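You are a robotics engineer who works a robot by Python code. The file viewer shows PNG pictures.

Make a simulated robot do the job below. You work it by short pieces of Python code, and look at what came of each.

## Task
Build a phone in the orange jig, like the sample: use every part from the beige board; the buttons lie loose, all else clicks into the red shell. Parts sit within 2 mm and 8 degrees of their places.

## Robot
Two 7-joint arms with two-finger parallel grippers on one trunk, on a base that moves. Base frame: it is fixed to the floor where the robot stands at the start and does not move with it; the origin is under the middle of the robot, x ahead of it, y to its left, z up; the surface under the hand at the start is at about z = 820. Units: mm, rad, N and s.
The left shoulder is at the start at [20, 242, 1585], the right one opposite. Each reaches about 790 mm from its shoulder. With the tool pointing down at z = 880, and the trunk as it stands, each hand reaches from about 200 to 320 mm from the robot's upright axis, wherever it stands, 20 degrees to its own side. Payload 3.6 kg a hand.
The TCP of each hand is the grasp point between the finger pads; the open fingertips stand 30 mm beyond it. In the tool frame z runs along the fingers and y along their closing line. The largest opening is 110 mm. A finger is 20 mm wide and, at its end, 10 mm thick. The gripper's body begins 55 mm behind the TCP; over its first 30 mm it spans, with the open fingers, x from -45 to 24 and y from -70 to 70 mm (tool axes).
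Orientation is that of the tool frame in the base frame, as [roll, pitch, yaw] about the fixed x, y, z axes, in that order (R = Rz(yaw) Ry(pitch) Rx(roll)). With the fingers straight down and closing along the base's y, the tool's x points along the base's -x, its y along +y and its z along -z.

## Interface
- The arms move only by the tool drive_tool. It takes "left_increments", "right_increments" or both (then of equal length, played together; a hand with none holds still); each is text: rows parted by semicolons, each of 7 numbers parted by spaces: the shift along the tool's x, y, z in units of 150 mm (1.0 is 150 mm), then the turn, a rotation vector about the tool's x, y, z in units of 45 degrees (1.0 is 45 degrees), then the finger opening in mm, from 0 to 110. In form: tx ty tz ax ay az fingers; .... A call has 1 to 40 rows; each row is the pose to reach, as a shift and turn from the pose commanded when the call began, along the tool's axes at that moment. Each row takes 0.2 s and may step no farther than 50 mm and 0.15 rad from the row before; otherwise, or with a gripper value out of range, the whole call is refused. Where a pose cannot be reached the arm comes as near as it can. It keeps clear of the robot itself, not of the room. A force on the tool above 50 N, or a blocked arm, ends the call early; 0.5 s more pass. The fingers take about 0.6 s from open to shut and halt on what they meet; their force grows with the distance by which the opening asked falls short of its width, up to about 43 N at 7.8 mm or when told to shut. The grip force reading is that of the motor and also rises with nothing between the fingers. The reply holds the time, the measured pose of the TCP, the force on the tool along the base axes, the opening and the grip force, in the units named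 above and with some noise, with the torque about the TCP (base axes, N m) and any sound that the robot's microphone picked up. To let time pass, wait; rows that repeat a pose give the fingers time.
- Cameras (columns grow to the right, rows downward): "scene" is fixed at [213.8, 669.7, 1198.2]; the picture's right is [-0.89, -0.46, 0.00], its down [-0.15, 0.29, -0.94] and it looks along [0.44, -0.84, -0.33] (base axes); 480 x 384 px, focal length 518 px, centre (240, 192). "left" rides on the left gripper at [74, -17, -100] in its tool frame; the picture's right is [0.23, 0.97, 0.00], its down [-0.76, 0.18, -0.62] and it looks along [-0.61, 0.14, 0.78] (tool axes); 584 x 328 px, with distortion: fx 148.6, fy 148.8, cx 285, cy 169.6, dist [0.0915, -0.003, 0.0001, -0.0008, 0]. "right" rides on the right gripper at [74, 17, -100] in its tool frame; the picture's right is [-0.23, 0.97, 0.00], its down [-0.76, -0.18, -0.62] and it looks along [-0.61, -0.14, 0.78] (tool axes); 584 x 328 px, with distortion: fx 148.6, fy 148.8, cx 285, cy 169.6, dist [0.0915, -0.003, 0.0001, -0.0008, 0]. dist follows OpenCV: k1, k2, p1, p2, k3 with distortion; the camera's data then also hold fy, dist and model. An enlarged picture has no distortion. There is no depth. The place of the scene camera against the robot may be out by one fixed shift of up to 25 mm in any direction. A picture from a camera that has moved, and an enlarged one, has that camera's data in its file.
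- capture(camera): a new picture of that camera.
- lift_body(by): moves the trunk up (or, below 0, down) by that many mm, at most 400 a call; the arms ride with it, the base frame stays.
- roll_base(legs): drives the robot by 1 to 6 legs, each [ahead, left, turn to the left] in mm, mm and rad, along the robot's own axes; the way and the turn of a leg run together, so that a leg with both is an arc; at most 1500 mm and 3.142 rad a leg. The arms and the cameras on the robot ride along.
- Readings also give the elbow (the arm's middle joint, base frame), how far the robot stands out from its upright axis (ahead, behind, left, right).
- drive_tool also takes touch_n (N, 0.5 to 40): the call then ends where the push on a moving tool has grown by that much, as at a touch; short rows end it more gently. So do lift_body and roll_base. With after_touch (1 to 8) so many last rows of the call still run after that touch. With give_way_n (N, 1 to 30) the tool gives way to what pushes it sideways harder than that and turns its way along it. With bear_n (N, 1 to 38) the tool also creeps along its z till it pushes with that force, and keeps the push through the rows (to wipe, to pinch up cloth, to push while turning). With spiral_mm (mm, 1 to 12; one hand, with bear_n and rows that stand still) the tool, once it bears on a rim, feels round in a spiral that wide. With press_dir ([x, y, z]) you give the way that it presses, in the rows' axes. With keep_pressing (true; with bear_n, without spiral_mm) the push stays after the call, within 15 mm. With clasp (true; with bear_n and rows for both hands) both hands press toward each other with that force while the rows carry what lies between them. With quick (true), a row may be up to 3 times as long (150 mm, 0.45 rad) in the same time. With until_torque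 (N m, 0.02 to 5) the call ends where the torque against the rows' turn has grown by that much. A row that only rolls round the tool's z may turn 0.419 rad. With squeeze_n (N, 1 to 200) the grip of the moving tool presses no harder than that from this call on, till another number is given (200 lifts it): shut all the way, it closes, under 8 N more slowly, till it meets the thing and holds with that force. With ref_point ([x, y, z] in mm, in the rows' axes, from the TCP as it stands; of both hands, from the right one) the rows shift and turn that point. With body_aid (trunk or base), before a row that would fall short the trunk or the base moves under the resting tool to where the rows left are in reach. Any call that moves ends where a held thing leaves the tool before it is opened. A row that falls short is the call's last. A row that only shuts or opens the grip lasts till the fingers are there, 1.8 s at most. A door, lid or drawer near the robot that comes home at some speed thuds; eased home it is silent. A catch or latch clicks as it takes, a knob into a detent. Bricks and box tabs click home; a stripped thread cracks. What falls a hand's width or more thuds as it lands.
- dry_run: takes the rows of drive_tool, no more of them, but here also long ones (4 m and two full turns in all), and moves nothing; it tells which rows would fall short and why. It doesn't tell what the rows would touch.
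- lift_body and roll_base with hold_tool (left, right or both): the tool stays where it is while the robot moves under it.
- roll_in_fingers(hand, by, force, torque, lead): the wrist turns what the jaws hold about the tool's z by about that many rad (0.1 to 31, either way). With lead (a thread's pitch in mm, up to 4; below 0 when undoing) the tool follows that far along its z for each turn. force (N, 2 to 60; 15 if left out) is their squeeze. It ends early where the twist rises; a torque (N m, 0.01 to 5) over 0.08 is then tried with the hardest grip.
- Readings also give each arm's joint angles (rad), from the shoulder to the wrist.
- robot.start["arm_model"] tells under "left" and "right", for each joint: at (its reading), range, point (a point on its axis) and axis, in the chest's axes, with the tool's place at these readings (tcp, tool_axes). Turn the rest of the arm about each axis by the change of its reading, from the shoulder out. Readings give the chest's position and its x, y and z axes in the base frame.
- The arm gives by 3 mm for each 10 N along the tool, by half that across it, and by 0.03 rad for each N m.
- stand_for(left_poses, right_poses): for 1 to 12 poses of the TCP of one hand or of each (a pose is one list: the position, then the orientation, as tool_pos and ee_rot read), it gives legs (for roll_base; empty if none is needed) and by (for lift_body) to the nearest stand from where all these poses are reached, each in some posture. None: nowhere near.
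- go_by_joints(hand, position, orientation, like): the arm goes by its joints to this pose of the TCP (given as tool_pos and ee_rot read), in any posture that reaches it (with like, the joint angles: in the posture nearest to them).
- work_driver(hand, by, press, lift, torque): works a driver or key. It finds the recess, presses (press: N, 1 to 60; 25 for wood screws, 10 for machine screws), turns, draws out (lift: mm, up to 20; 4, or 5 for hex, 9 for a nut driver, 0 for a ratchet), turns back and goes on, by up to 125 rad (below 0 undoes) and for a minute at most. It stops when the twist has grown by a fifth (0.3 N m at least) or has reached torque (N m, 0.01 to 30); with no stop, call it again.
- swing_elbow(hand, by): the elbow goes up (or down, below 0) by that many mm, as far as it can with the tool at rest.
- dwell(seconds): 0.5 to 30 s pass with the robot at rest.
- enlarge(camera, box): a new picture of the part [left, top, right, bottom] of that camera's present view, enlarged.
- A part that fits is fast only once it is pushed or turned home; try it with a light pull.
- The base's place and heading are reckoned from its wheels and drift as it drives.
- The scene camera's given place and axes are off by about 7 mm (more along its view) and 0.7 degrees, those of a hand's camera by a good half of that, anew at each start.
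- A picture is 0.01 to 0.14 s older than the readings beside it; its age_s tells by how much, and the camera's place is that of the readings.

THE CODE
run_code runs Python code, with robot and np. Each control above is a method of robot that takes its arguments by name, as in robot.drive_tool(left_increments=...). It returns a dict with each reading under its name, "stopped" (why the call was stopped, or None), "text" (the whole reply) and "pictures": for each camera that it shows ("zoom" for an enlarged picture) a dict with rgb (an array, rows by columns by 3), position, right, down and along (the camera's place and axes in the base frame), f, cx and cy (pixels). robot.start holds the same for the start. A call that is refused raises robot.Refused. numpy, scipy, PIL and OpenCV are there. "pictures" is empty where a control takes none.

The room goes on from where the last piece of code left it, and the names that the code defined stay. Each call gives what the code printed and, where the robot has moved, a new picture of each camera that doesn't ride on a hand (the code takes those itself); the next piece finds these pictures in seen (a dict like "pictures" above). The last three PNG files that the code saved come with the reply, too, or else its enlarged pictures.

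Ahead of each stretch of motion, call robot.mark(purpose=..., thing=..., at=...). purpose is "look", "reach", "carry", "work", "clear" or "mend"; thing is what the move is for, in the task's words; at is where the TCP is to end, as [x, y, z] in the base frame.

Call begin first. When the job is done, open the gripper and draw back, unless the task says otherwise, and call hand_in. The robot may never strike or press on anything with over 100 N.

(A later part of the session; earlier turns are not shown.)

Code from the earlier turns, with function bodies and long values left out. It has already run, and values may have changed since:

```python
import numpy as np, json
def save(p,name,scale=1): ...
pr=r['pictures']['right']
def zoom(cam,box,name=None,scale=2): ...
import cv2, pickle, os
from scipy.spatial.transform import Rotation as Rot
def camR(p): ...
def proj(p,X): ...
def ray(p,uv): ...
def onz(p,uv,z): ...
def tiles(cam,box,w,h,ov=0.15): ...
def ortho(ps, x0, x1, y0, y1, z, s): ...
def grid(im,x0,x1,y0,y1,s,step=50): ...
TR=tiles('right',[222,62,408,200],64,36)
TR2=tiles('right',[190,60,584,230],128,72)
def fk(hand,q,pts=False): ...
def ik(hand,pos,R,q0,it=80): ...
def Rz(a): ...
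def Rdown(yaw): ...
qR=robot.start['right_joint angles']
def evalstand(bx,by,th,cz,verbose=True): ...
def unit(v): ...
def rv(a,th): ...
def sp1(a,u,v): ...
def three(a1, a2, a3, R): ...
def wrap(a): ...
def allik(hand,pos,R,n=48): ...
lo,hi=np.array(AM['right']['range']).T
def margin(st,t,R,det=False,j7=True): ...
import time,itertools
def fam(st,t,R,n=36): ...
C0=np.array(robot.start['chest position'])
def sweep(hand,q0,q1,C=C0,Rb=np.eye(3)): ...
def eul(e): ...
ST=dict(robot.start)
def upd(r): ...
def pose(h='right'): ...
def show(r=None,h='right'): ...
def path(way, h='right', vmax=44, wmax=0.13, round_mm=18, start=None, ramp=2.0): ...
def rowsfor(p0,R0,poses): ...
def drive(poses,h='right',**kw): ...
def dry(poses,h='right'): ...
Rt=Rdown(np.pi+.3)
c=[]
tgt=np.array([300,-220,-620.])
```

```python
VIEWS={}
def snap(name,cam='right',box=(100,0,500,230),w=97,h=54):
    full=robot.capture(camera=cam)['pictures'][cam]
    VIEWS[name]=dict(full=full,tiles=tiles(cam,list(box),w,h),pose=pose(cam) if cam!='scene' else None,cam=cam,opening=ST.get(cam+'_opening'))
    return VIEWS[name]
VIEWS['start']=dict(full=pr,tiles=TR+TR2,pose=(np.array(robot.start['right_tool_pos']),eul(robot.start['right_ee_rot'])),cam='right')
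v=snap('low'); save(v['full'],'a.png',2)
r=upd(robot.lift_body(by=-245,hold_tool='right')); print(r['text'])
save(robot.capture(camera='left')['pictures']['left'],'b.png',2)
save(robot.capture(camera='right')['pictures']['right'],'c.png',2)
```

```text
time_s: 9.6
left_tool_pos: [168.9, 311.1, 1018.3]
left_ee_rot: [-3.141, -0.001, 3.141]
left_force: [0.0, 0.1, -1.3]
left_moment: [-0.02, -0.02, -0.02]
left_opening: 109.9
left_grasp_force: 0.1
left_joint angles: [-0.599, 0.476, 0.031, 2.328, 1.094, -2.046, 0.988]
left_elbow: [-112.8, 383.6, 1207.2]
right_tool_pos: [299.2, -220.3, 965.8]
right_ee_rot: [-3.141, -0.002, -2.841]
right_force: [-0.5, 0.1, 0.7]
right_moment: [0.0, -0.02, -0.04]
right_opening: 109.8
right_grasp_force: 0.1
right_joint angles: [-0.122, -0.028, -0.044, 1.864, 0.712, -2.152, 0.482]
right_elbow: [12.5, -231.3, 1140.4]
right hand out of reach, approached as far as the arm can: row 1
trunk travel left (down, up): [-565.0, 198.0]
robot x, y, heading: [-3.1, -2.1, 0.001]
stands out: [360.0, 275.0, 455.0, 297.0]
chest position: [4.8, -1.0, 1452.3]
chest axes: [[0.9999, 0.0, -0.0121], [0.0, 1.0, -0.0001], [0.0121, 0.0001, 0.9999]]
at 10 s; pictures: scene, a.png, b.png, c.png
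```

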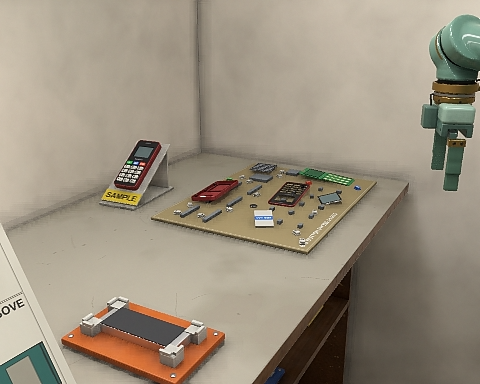

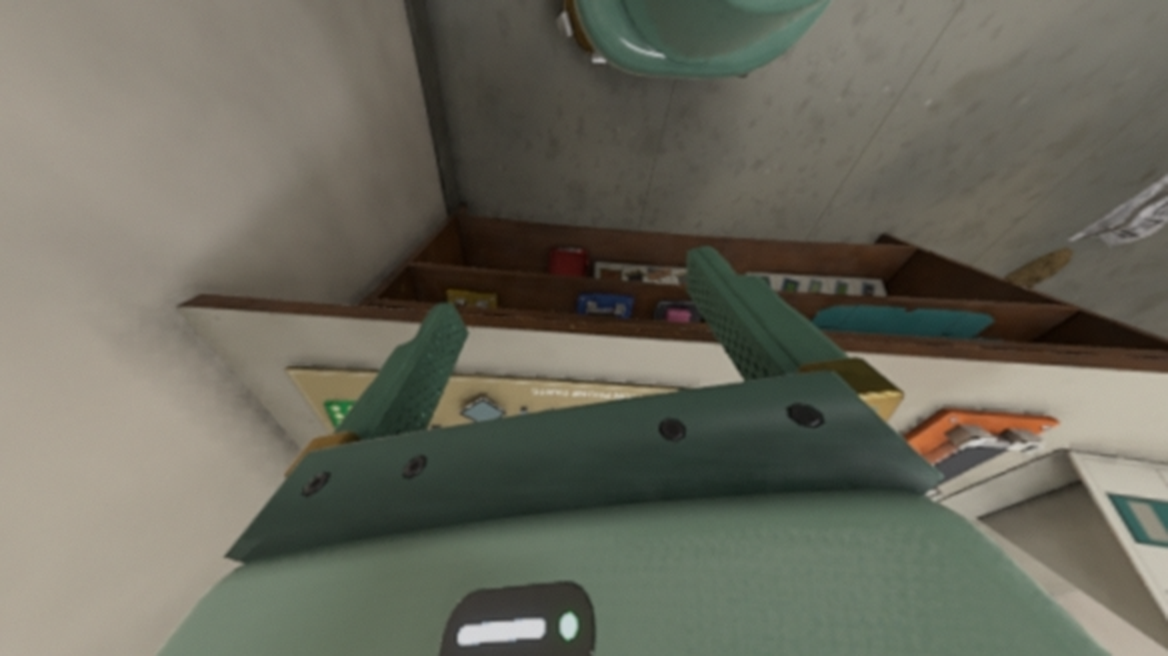

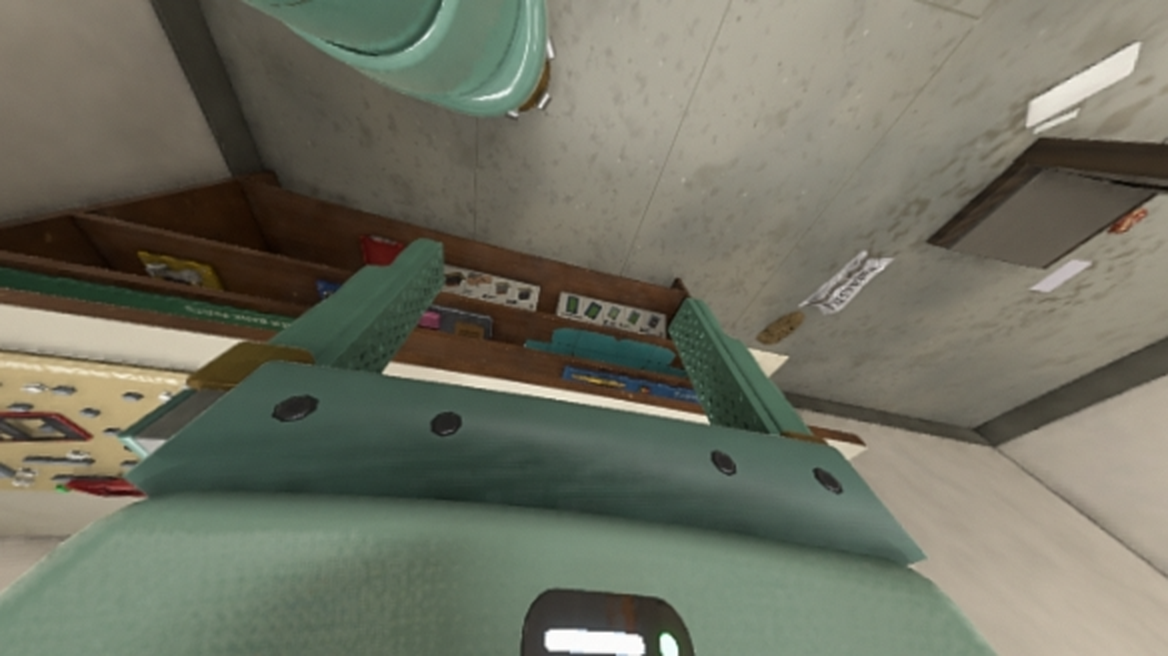

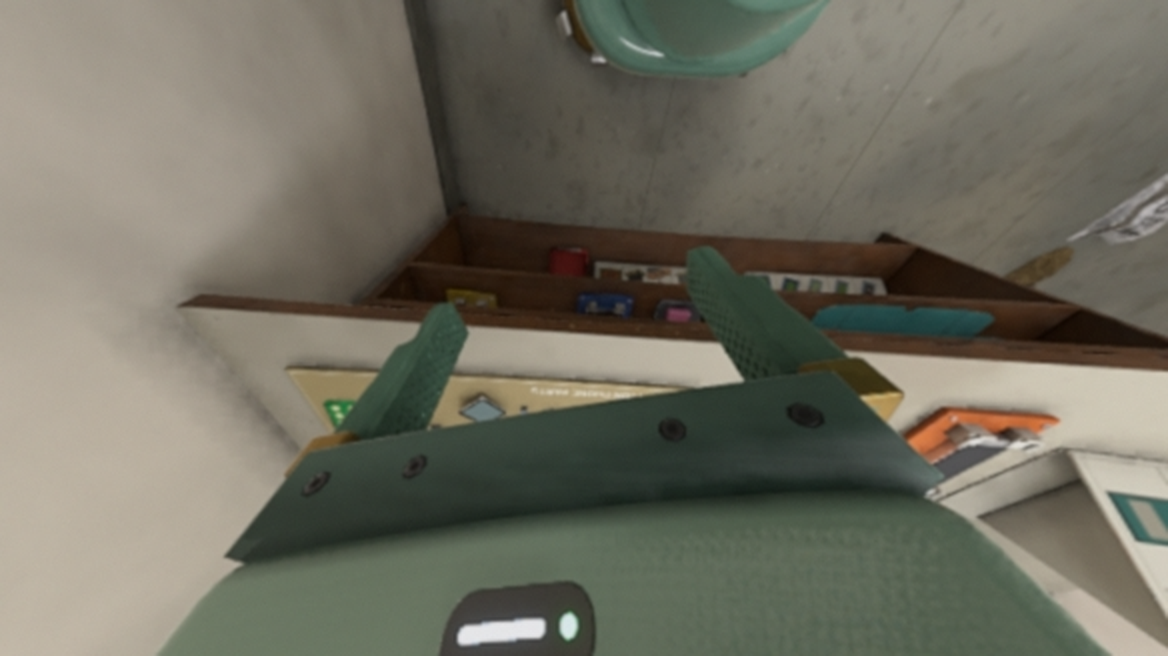

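```python
d=Rz(-0.6)@np.array([193,27,0.])
r=upd(robot.roll_base(legs=[[0,0,0.6],[float(d[0]),float(d[1]),0]])); print(r['text'])
save(robot.capture(camera='left')['pictures']['left'],'b.png',2)
save(robot.capture(camera='right')['pictures']['right'],'c.png',2)
```

```text
time_s: 15.5
left_tool_pos: [-0.6, 354.5, 1018.0]
left_ee_rot: [3.141, 0.0, -2.642]
left_force: [-0.9, -0.1, 0.5]
left_moment: [0.01, 0.01, 0.0]
left_opening: 109.9
left_grasp_force: 0.0
left_joint angles: [-0.597, 0.476, 0.031, 2.327, 1.093, -2.046, 0.986]
left_elbow: [-279.5, 284.8, 1208.0]
right_tool_pos: [369.7, -48.6, 964.5]
right_ee_rot: [-3.14, -0.001, -2.343]
right_force: [-0.1, -0.3, 0.5]
right_moment: [0.0, 0.01, 0.01]
right_opening: 109.8
right_grasp_force: 0.1
right_joint angles: [-0.12, -0.028, -0.045, 1.861, 0.71, -2.149, 0.482]
right_elbow: [123.1, -200.7, 1140.0]
trunk travel left (down, up): [-565.0, 198.0]
robot x, y, heading: [-0.9, -1.8, 0.498]
stands out: [360.0, 311.0, 455.0, 297.0]
chest position: [4.4, 2.1, 1451.4]
chest axes: [[0.8778, 0.4789, -0.0121], [-0.479, 0.8778, -0.0001], [0.0106, 0.0058, 0.9999]]
stops so far: 1
stopped in leg 1: the robot was blocked (the scanner: something stands in the base's way); the commanded pose is now the measured one
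at 16 s; pictures: scene, b.png, c.png
```

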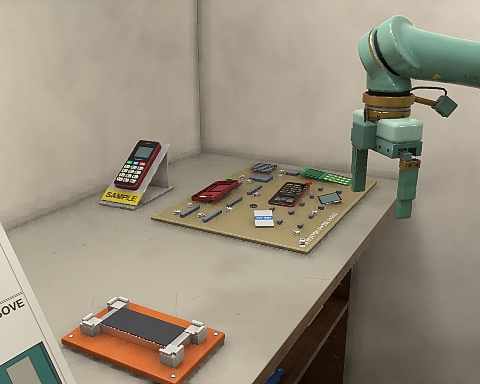

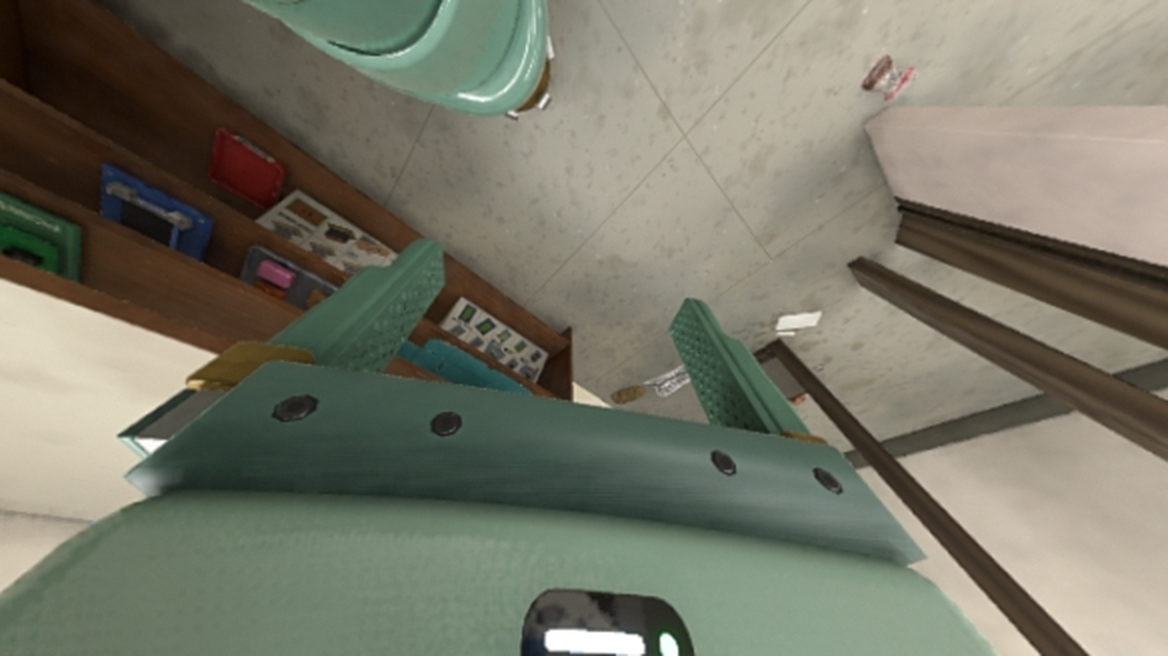

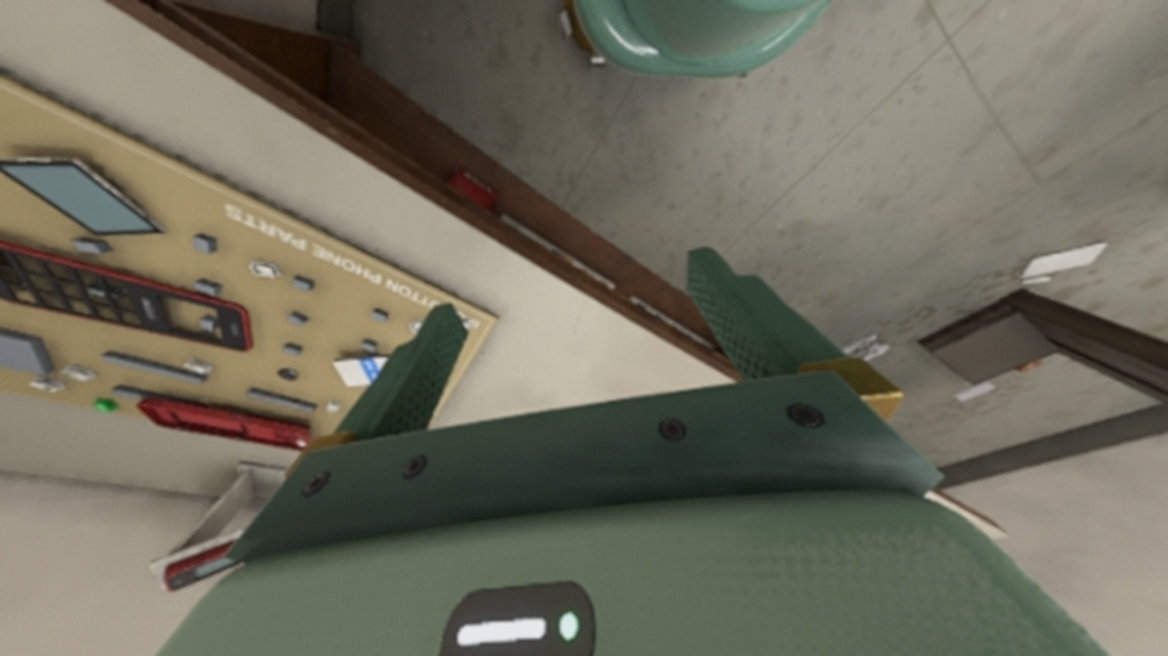

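```python
fl=robot.capture(camera='left')['pictures']['left']; fr=robot.capture(camera='right')['pictures']['right']
b=(-1000,800,-900,1300)
def ortho_safe(p,*a):
    return ortho(p,*a)
A=grid(ortho(tiles('left',[0,0,584,260],200,112),*b,0,0.6),*b,0.6,200); A.save('a.png')
B=grid(ortho(tiles('right',[0,0,584,260],200,112),*b,0,0.6),*b,0.6,200); B.save('b.png')
```

```text
at 16 s; pictures: a.png, b.png
```

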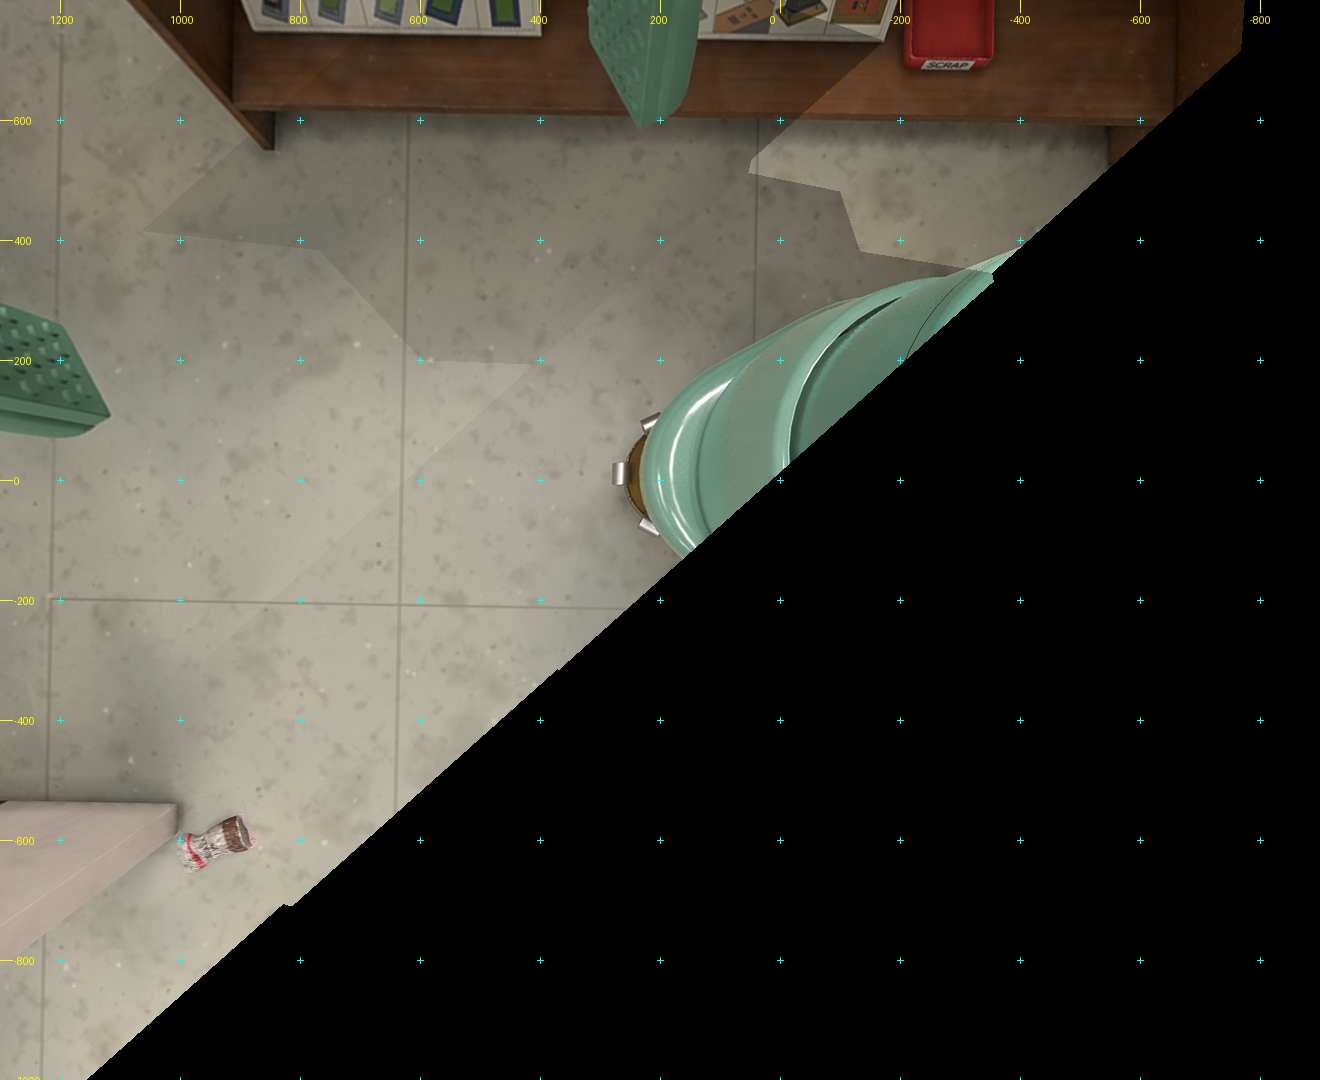

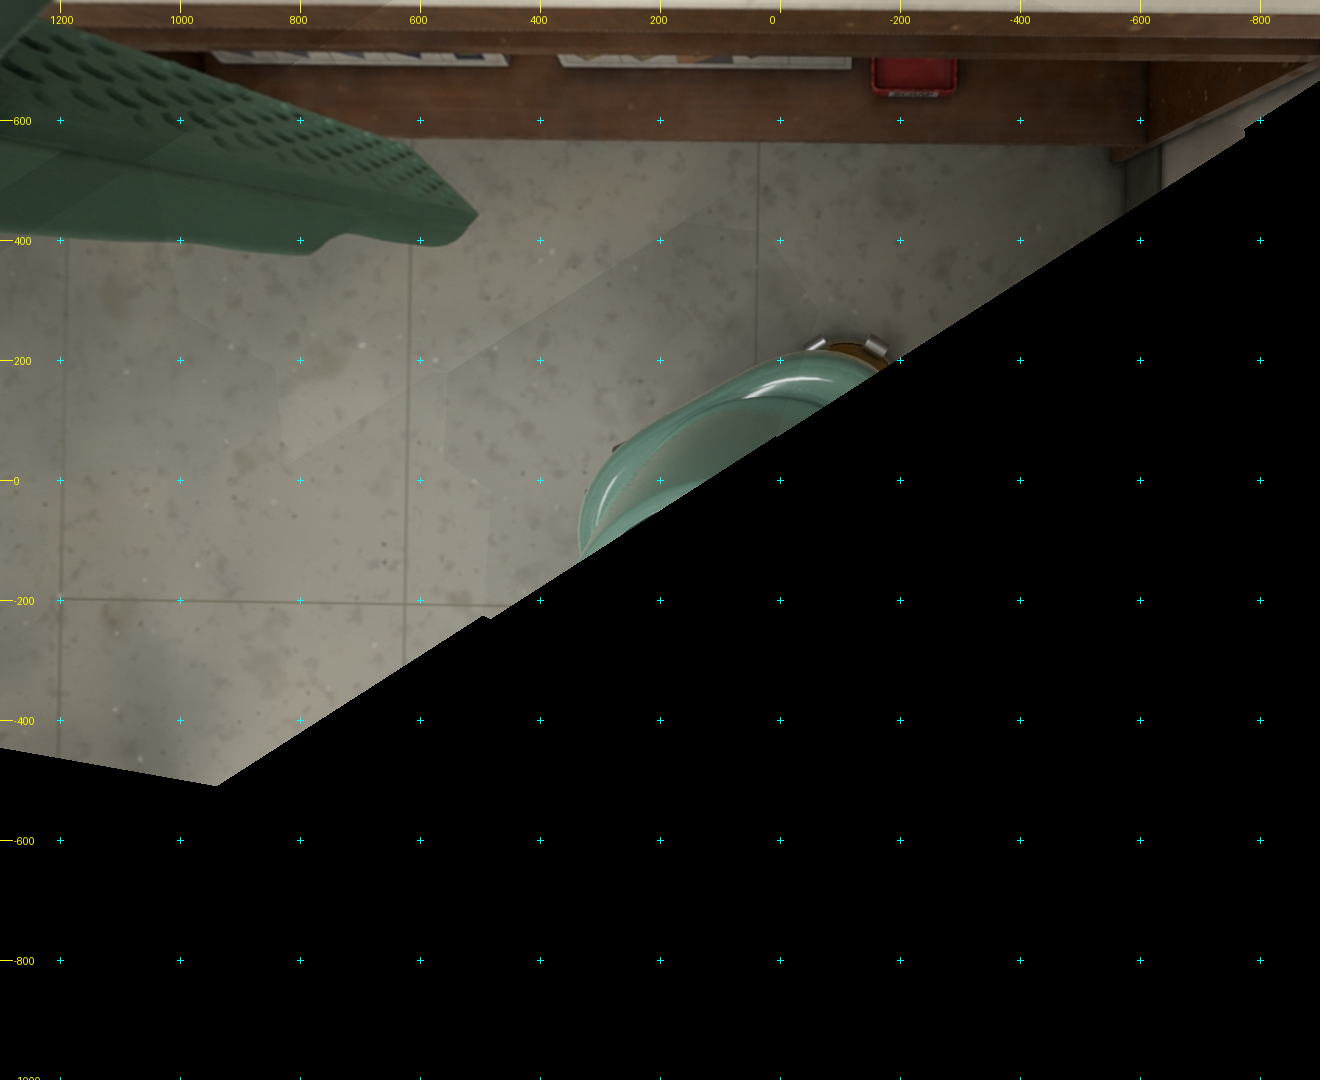

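```python
def margin2(st,t,R,det=False):
    bx,by,th,cz=st; Rb=Rz(th)@Rot.from_euler('y',0.02).as_matrix(); C=np.array([bx,by,cz])+Rz(th)@[12,0,0]
    Q,E=allik('right',Rb.T@(np.array(t)-C),Rb.T@R)
    if len(Q)==0: return (-1,None,None) if det else -1
    E=E@Rb.T+C
    M=np.minimum(Q-lo,hi-Q); M[:,3]=np.minimum(hi[3]-Q[:,3],Q[:,3]-.45); M[:,6]=9
    M[:,1]=Q[:,1]+0.1
    mm=M.min(1); mm[(Q[:,5]>0)|(abs(Q[:,2])>1.7)]=-1; mm=np.minimum(mm,(E[:,1]+470)/200)
    i=mm.argmax()
    return (mm[i],Q[i],E[i]) if det else mm[i]
T2=[[600,255,880],[535,255,880],[560,255,930],[765,-240,870],[750,-455,870],[580,-460,870],[495,-420,865],[495,-90,865],[495,-90,915],[525,-230,865],[525,-230,915],[760,-100,865]]
res=[]
for st in itertools.product((180,195,210,225),(-25,0,25,50),(.5,.6,.7),(1320,1340,1360,1380)):
    res.append((min(margin2(st,t,Rdown(np.pi)) for t in T2),st))
res.sort(reverse=True)
for r in res[:10]: print('%.2f'%r[0],r[1])
for r in [r for r in res if r[1][2]==.5][:6]: print('%.2f'%r[0],r[1])
st=(205,15,.5,1350)
for t in T2:
    m,q,e=margin2(st,t,Rdown(np.pi),True); print(t,'%.2f'%m,q,e)
```

```text
0.23 (195, 25, 0.7, 1380)
0.21 (210, 25, 0.7, 1380)
0.21 (225, 50, 0.6, 1380)
0.21 (180, 0, 0.7, 1360)
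0.20 (195, 0, 0.7, 1380)
0.20 (180, 0, 0.7, 1380)
0.20 (210, 0, 0.7, 1380)
0.19 (225, 25, 0.7, 1380)
0.19 (195, 25, 0.6, 1360)
0.19 (180, 25, 0.7, 1360)
0.17 (195, 50, 0.5, 1340)
0.15 (210, 50, 0.5, 1360)
0.14 (180, 50, 0.5, 1320)
0.14 (225, 50, 0.5, 1360)
0.14 (210, 50, 0.5, 1340)
0.12 (225, 50, 0.5, 1380)
[600, 255, 880] 0.00 [ 1.   -0.1  -1.53  0.79  1.49 -1.46  1.88] [ 544.51   -7.58 1178.42]
[535, 255, 880] 0.03 [ 0.94 -0.07 -1.57  1.03  1.43 -1.54  2.13] [ 540.74  -18.76 1163.78]
[560, 255, 930] 0.09 [ 1.06 -0.01 -1.56  1.14  1.56 -1.64  2.18] [ 568.88  -25.37 1191.34]
[765, -240, 870] 0.73 [ 0.14  0.63  0.03  1.31  1.19 -1.81  0.9 ] [ 489.04 -315.66 1103.77]
[750, -455, 870] 0.45 [ 0.03  0.79  0.41  0.9   1.22 -1.63  0.25] [ 484.98 -370.29 1139.87]
[580, -460, 870] 0.48 [-0.48  0.38  0.89  1.58  1.21 -1.86  0.29] [ 310.71 -359.6  1094.5 ]
[495, -420, 865] 0.34 [-0.81  0.28  0.76  1.86  1.21 -1.63  0.38] [ 221.18 -371.98 1135.66]
[495, -90, 865] 0.38 [ 0.56  0.97 -1.58  2.13  0.98 -1.44  2.27] [ 553.56 -345.29 1178.2 ]
[495, -90, 915] 0.22 [ 0.67  1.04 -1.61  2.3   1.1  -1.55  2.36] [ 566.48 -352.74 1203.18]
[525, -230, 865] 0.40 [-0.66  0.46  0.16  2.11  1.   -1.74  1.14] [ 285.12 -380.23 1115.63]
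[525, -230, 915] 0.24 [-0.71  0.57  0.21  2.27  1.16 -1.87  1.31] [ 298.54 -407.27 1137.88]
[760, -100, 865] 0.85 [ 0.98  0.87 -1.61  1.3   1.6  -1.16  1.34] [ 613.68 -287.24 1220.27]
at 16 s; pictures: none, as the robot has not moved
```

```python
d=Rz(-0.498-0.06)@np.array([196,32,0.])
r=upd(robot.roll_base(legs=[[float(d[0]),float(d[1]),0.12]])); print(r['text'])
save(robot.capture(camera='left')['pictures']['left'],'b.png',2)
save(robot.capture(camera='right')['pictures']['right'],'c.png',2)
```

```text
time_s: 18.1
left_tool_pos: [152.4, 384.1, 1017.3]
left_ee_rot: [-3.141, -0.003, -2.519]
left_force: [-0.2, 0.1, 0.0]
left_moment: [0.0, 0.02, 0.01]
left_opening: 109.9
left_grasp_force: 0.0
left_joint angles: [-0.597, 0.476, 0.031, 2.327, 1.093, -2.044, 0.986]
left_elbow: [-118.9, 280.5, 1207.2]
right_tool_pos: [568.2, 28.9, 964.0]
right_ee_rot: [-3.141, -0.003, -2.219]
right_force: [-0.1, -0.4, 0.0]
right_moment: [-0.03, -0.01, -0.02]
right_opening: 109.8
right_grasp_force: 0.1
right_joint angles: [-0.12, -0.028, -0.045, 1.861, 0.71, -2.149, 0.482]
right_elbow: [339.7, -147.4, 1139.7]
trunk travel left (down, up): [-565.0, 198.0]
robot x, y, heading: [193.8, 31.9, 0.624]
stands out: [360.0, 322.0, 454.0, 297.0]
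chest position: [199.7, 36.5, 1452.5]
chest axes: [[0.8125, 0.5828, -0.0127], [-0.5829, 0.8126, 0.0002], [0.0104, 0.0072, 0.9999]]
stops so far: 1
at 18 s; pictures: scene, b.png, c.png
```

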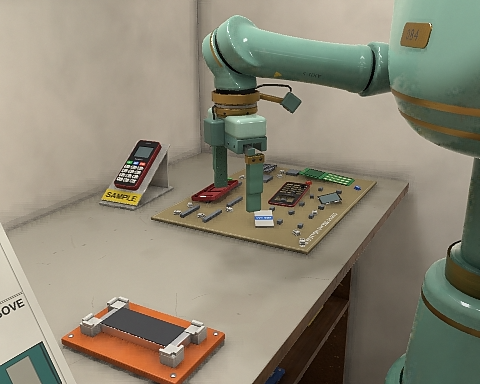

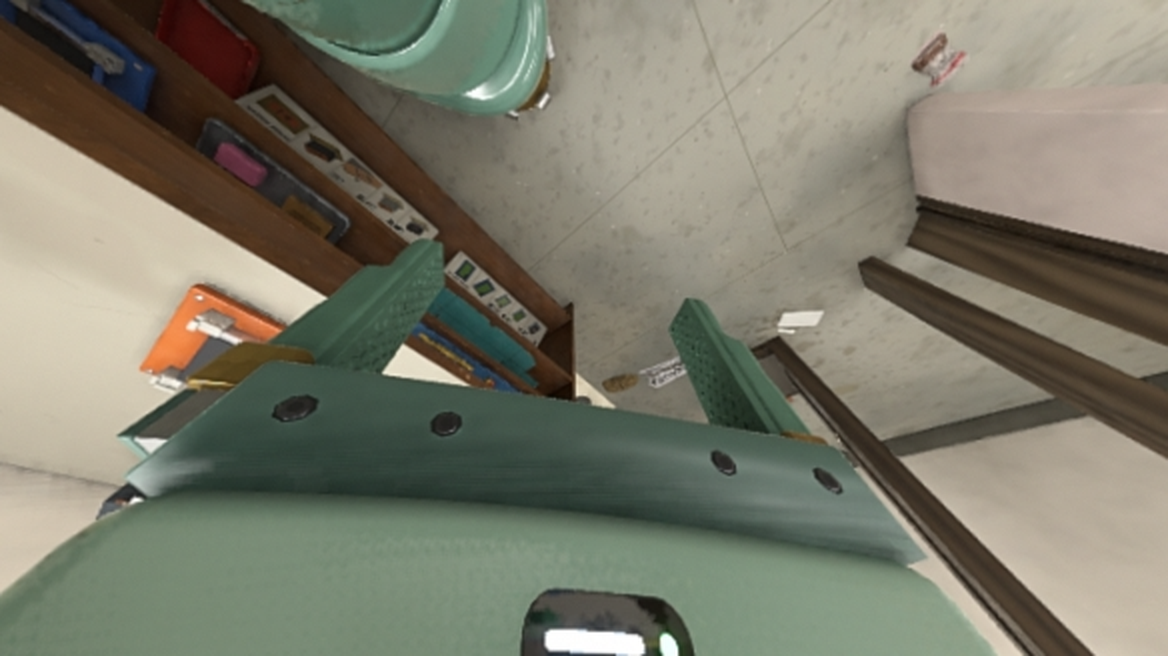

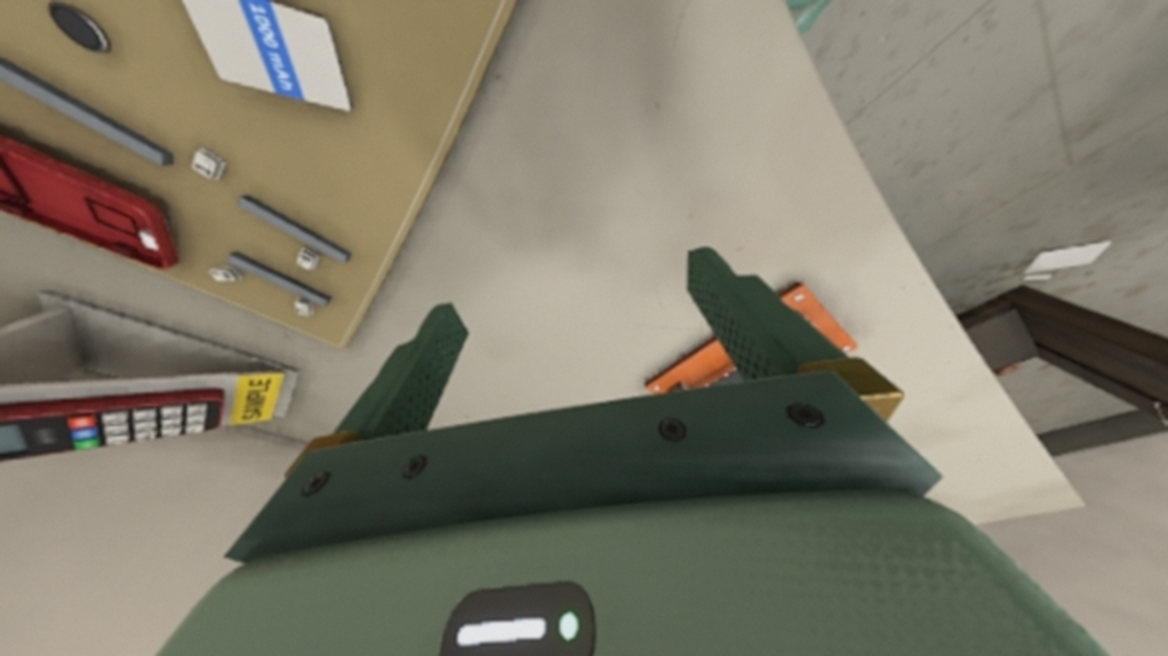

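```python
snap('v1',box=(0,0,584,230),w=97,h=54)
VIEWS['s_v1']=dict(tiles=tiles('scene',[190,90,310,230],80,64),pose=pose(),cam='scene')
P=path([([715,-275,1095],Rdown(1.5*np.pi),72)])
print(len(P),dry(P))
r=drive(P); show()
v=snap('v2',box=(60,0,520,230)); save(v['full'],'a.png',2)
r=upd(robot.lift_body(by=-97)); show(); print(ST['chest position'],ST['chest axes'])
v=snap('v3',box=(0,0,584,230)); save(v['full'],'b.png',2)
```

```text
11 every row is in reach
t 20.9 stop None pos [714.1, -276.6, 1096.0] rot [3.138, 0.001, -1.572] F [0.9, 0.7, 0.5] M [-0.02, -0.01, -0.01] open 72.0 gf 0.1 q [-0.253, 0.646, 0.637, 1.817, 1.656, -2.436, -0.349] elb [437.8, -336.1, 1216.0]
   > right joints allow a turn about the tool's z of: [3.316, -2.618]
   > stops so far: 1
t 22.6 stop None pos [714.9, -275.6, 999.0] rot [3.14, 0.001, -1.572] F [0.4, -0.1, 0.1] M [0.03, 0.0, 0.0] open 72.0 gf 0.0 q [-0.733, 1.084, 0.574, 1.843, 1.695, -1.714, -0.433] elb [469.1, -418.7, 1240.1]
   > stops so far: 1
[205.9, 40.1, 1355.2] [[0.812, 0.5824, -0.039], [-0.5829, 0.8126, 0.0001], [0.0318, 0.0227, 0.9992]]
at 23 s; pictures: scene, a.png, b.png
```

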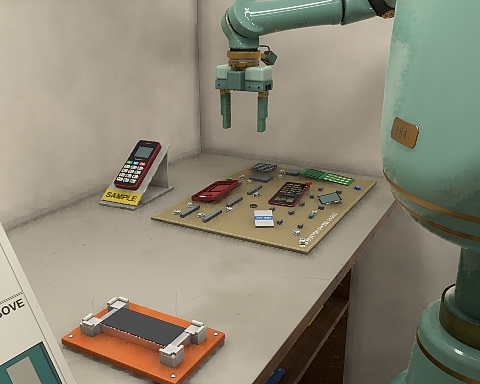

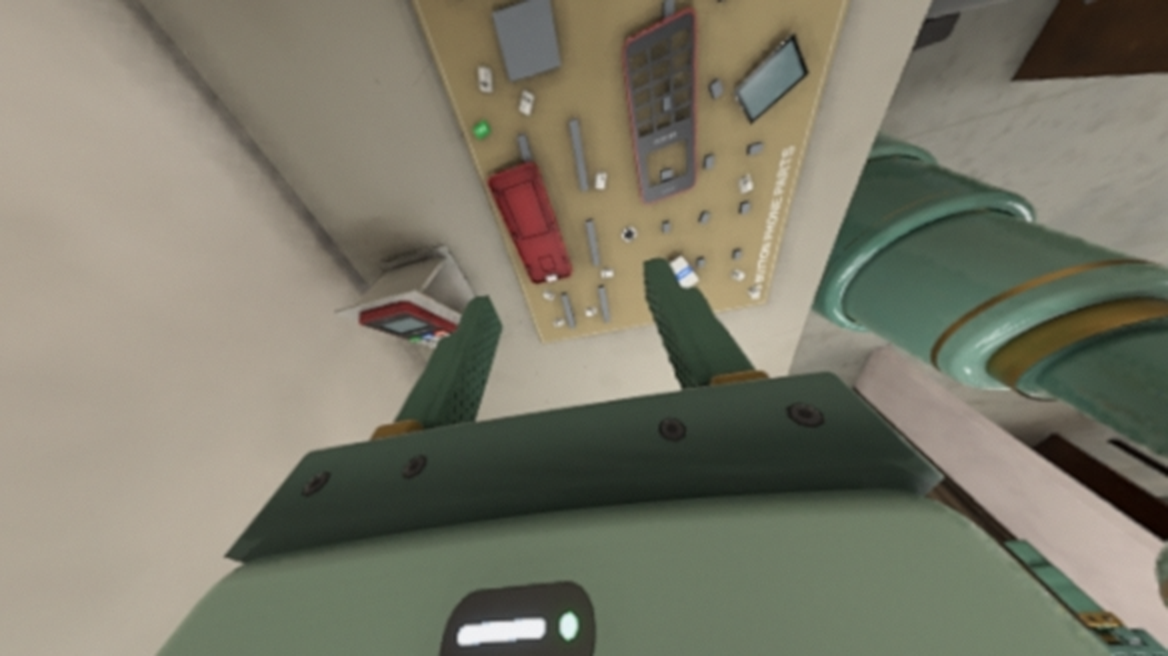

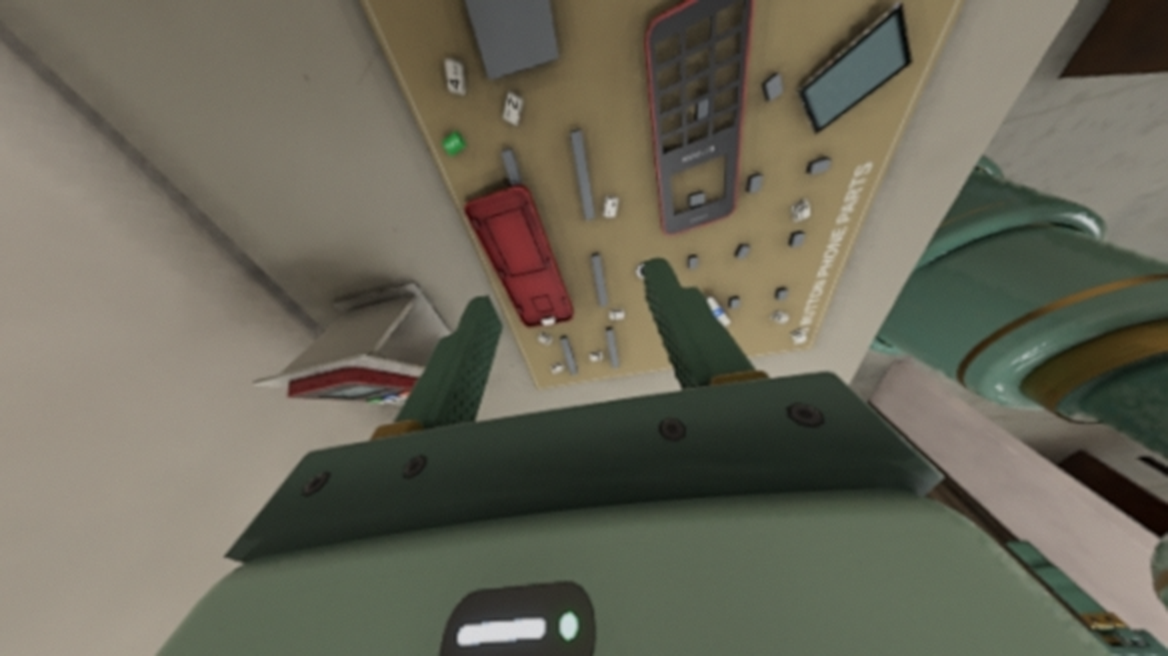

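```python
def mosaic(ts,f=None,full=None):
    f=f or max(t['f'] for t in ts)
    ex=np.array([[(-t['cx'])/t['f'],(-t['cy'])/t['f'],(t['rgb'].shape[1]-t['cx'])/t['f'],(t['rgb'].shape[0]-t['cy'])/t['f']] for t in ts])
    x0,y0=ex[:,:2].min(0); x1,y1=ex[:,2:].max(0)
    W=int((x1-x0)*f)+1; H=int((y1-y0)*f)+1; cx=-x0*f; cy=-y0*f
    acc=np.zeros((H,W,3),np.float32); ws=np.zeros((H,W),np.float32)
    for t in ts:
        assert np.allclose(t['along'],ts[0]['along'],atol=2e-3)
        s=f/t['f']; h,w=t['rgb'].shape[:2]
        ox=cx-s*t['cx']+(s-1)/2; oy=cy-s*t['cy']+(s-1)/2   # pixel index = coordinate-0.5
        X0=max(int(ox),0); Y0=max(int(oy),0); X1=min(int(ox+s*w)+1,W); Y1=min(int(oy+s*h)+1,H)
        M=np.array([[s,0,ox-X0],[0,s,oy-Y0]])
        wt=np.minimum(np.minimum(np.arange(w),np.arange(w)[::-1])[None,:],np.minimum(np.arange(h),np.arange(h)[::-1])[:,None]).astype(np.float32)
        wt=np.clip(wt-1,0,40)**2*(t['f']/f)**4
        im=cv2.warpAffine(t['rgb'].astype(np.float32),M,(X1-X0,Y1-Y0),flags=cv2.INTER_CUBIC,borderMode=cv2.BORDER_REPLICATE)
        wm=cv2.warpAffine(wt,M,(X1-X0,Y1-Y0))
        acc[Y0:Y1,X0:X1]+=im*wm[...,None]; ws[Y0:Y1,X0:X1]+=wm
    rgb=np.clip(acc/np.maximum(ws,1e-6)[...,None],0,255).astype(np.uint8)
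    t=ts[0]
    return dict(rgb=rgb,position=t['position'].copy(),right=t['right'].copy(),down=t['down'].copy(),along=t['along'].copy(),f=f,cx=cx-.5,cy=cy-.5)
for k in ('v1','v2','v3'):
    t=VIEWS[k]['tiles']; print(k,len(t),[int(a['f']) for a in t][:14])
    p,R=VIEWS[k]['pose']; print(R.T@(t[0]['position']-p),(R.T@camR(t[0])).T.round(4).tolist())
MO={k:mosaic(VIEWS[k]['tiles'],900) for k in ('v1','v2','v3')}
MO['start']=mosaic(TR,1400)
TS2=tiles('scene',[140,150,390,265],80,64); MO['scene']=mosaic(TS2)
print({k:m['rgb'].shape for k,m in MO.items()})
b=(460,810,-520,-45)
grid(ortho(MO['v2'],*b,826,3),*b,3).save('a.png')
grid(ortho(MO['v3'],*b,826,3),*b,3).save('b.png')
grid(ortho(MO['v1'],*b,826,3),*b,3).save('c.png')
```

```text
v1 35 [969, 966, 985, 1007, 1005, 954, 930, 933, 944, 944, 980, 939, 913, 908]
[  74.42   15.81 -100.49] [[-0.2265, 0.974, -0.001], [-0.7618, -0.1778, -0.6229], [-0.6069, -0.1403, 0.7823]]
v2 30 [954, 936, 944, 959, 957, 971, 930, 916, 917, 919, 954, 930, 916, 907]
[ 73.72  16.76 -98.01] [[-0.2267, 0.974, 0.0009], [-0.7614, -0.1766, -0.6238], [-0.6074, -0.142, 0.7816]]
v3 35 [969, 966, 985, 1007, 1005, 954, 930, 933, 944, 944, 980, 939, 913, 908]
[  75.32   16.57 -100.35] [[-0.2277, 0.9737, -0.0015], [-0.7602, -0.1787, -0.6246], [-0.6085, -0.1411, 0.7809]]
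{'v1': (1317, 3023, 3), 'v2': (1309, 2507, 3), 'v3': (1317, 3023, 3), 'start': (1264, 1710, 3), 'scene': (691, 1501, 3)}
at 23 s; pictures: a.png, b.png, c.png
```

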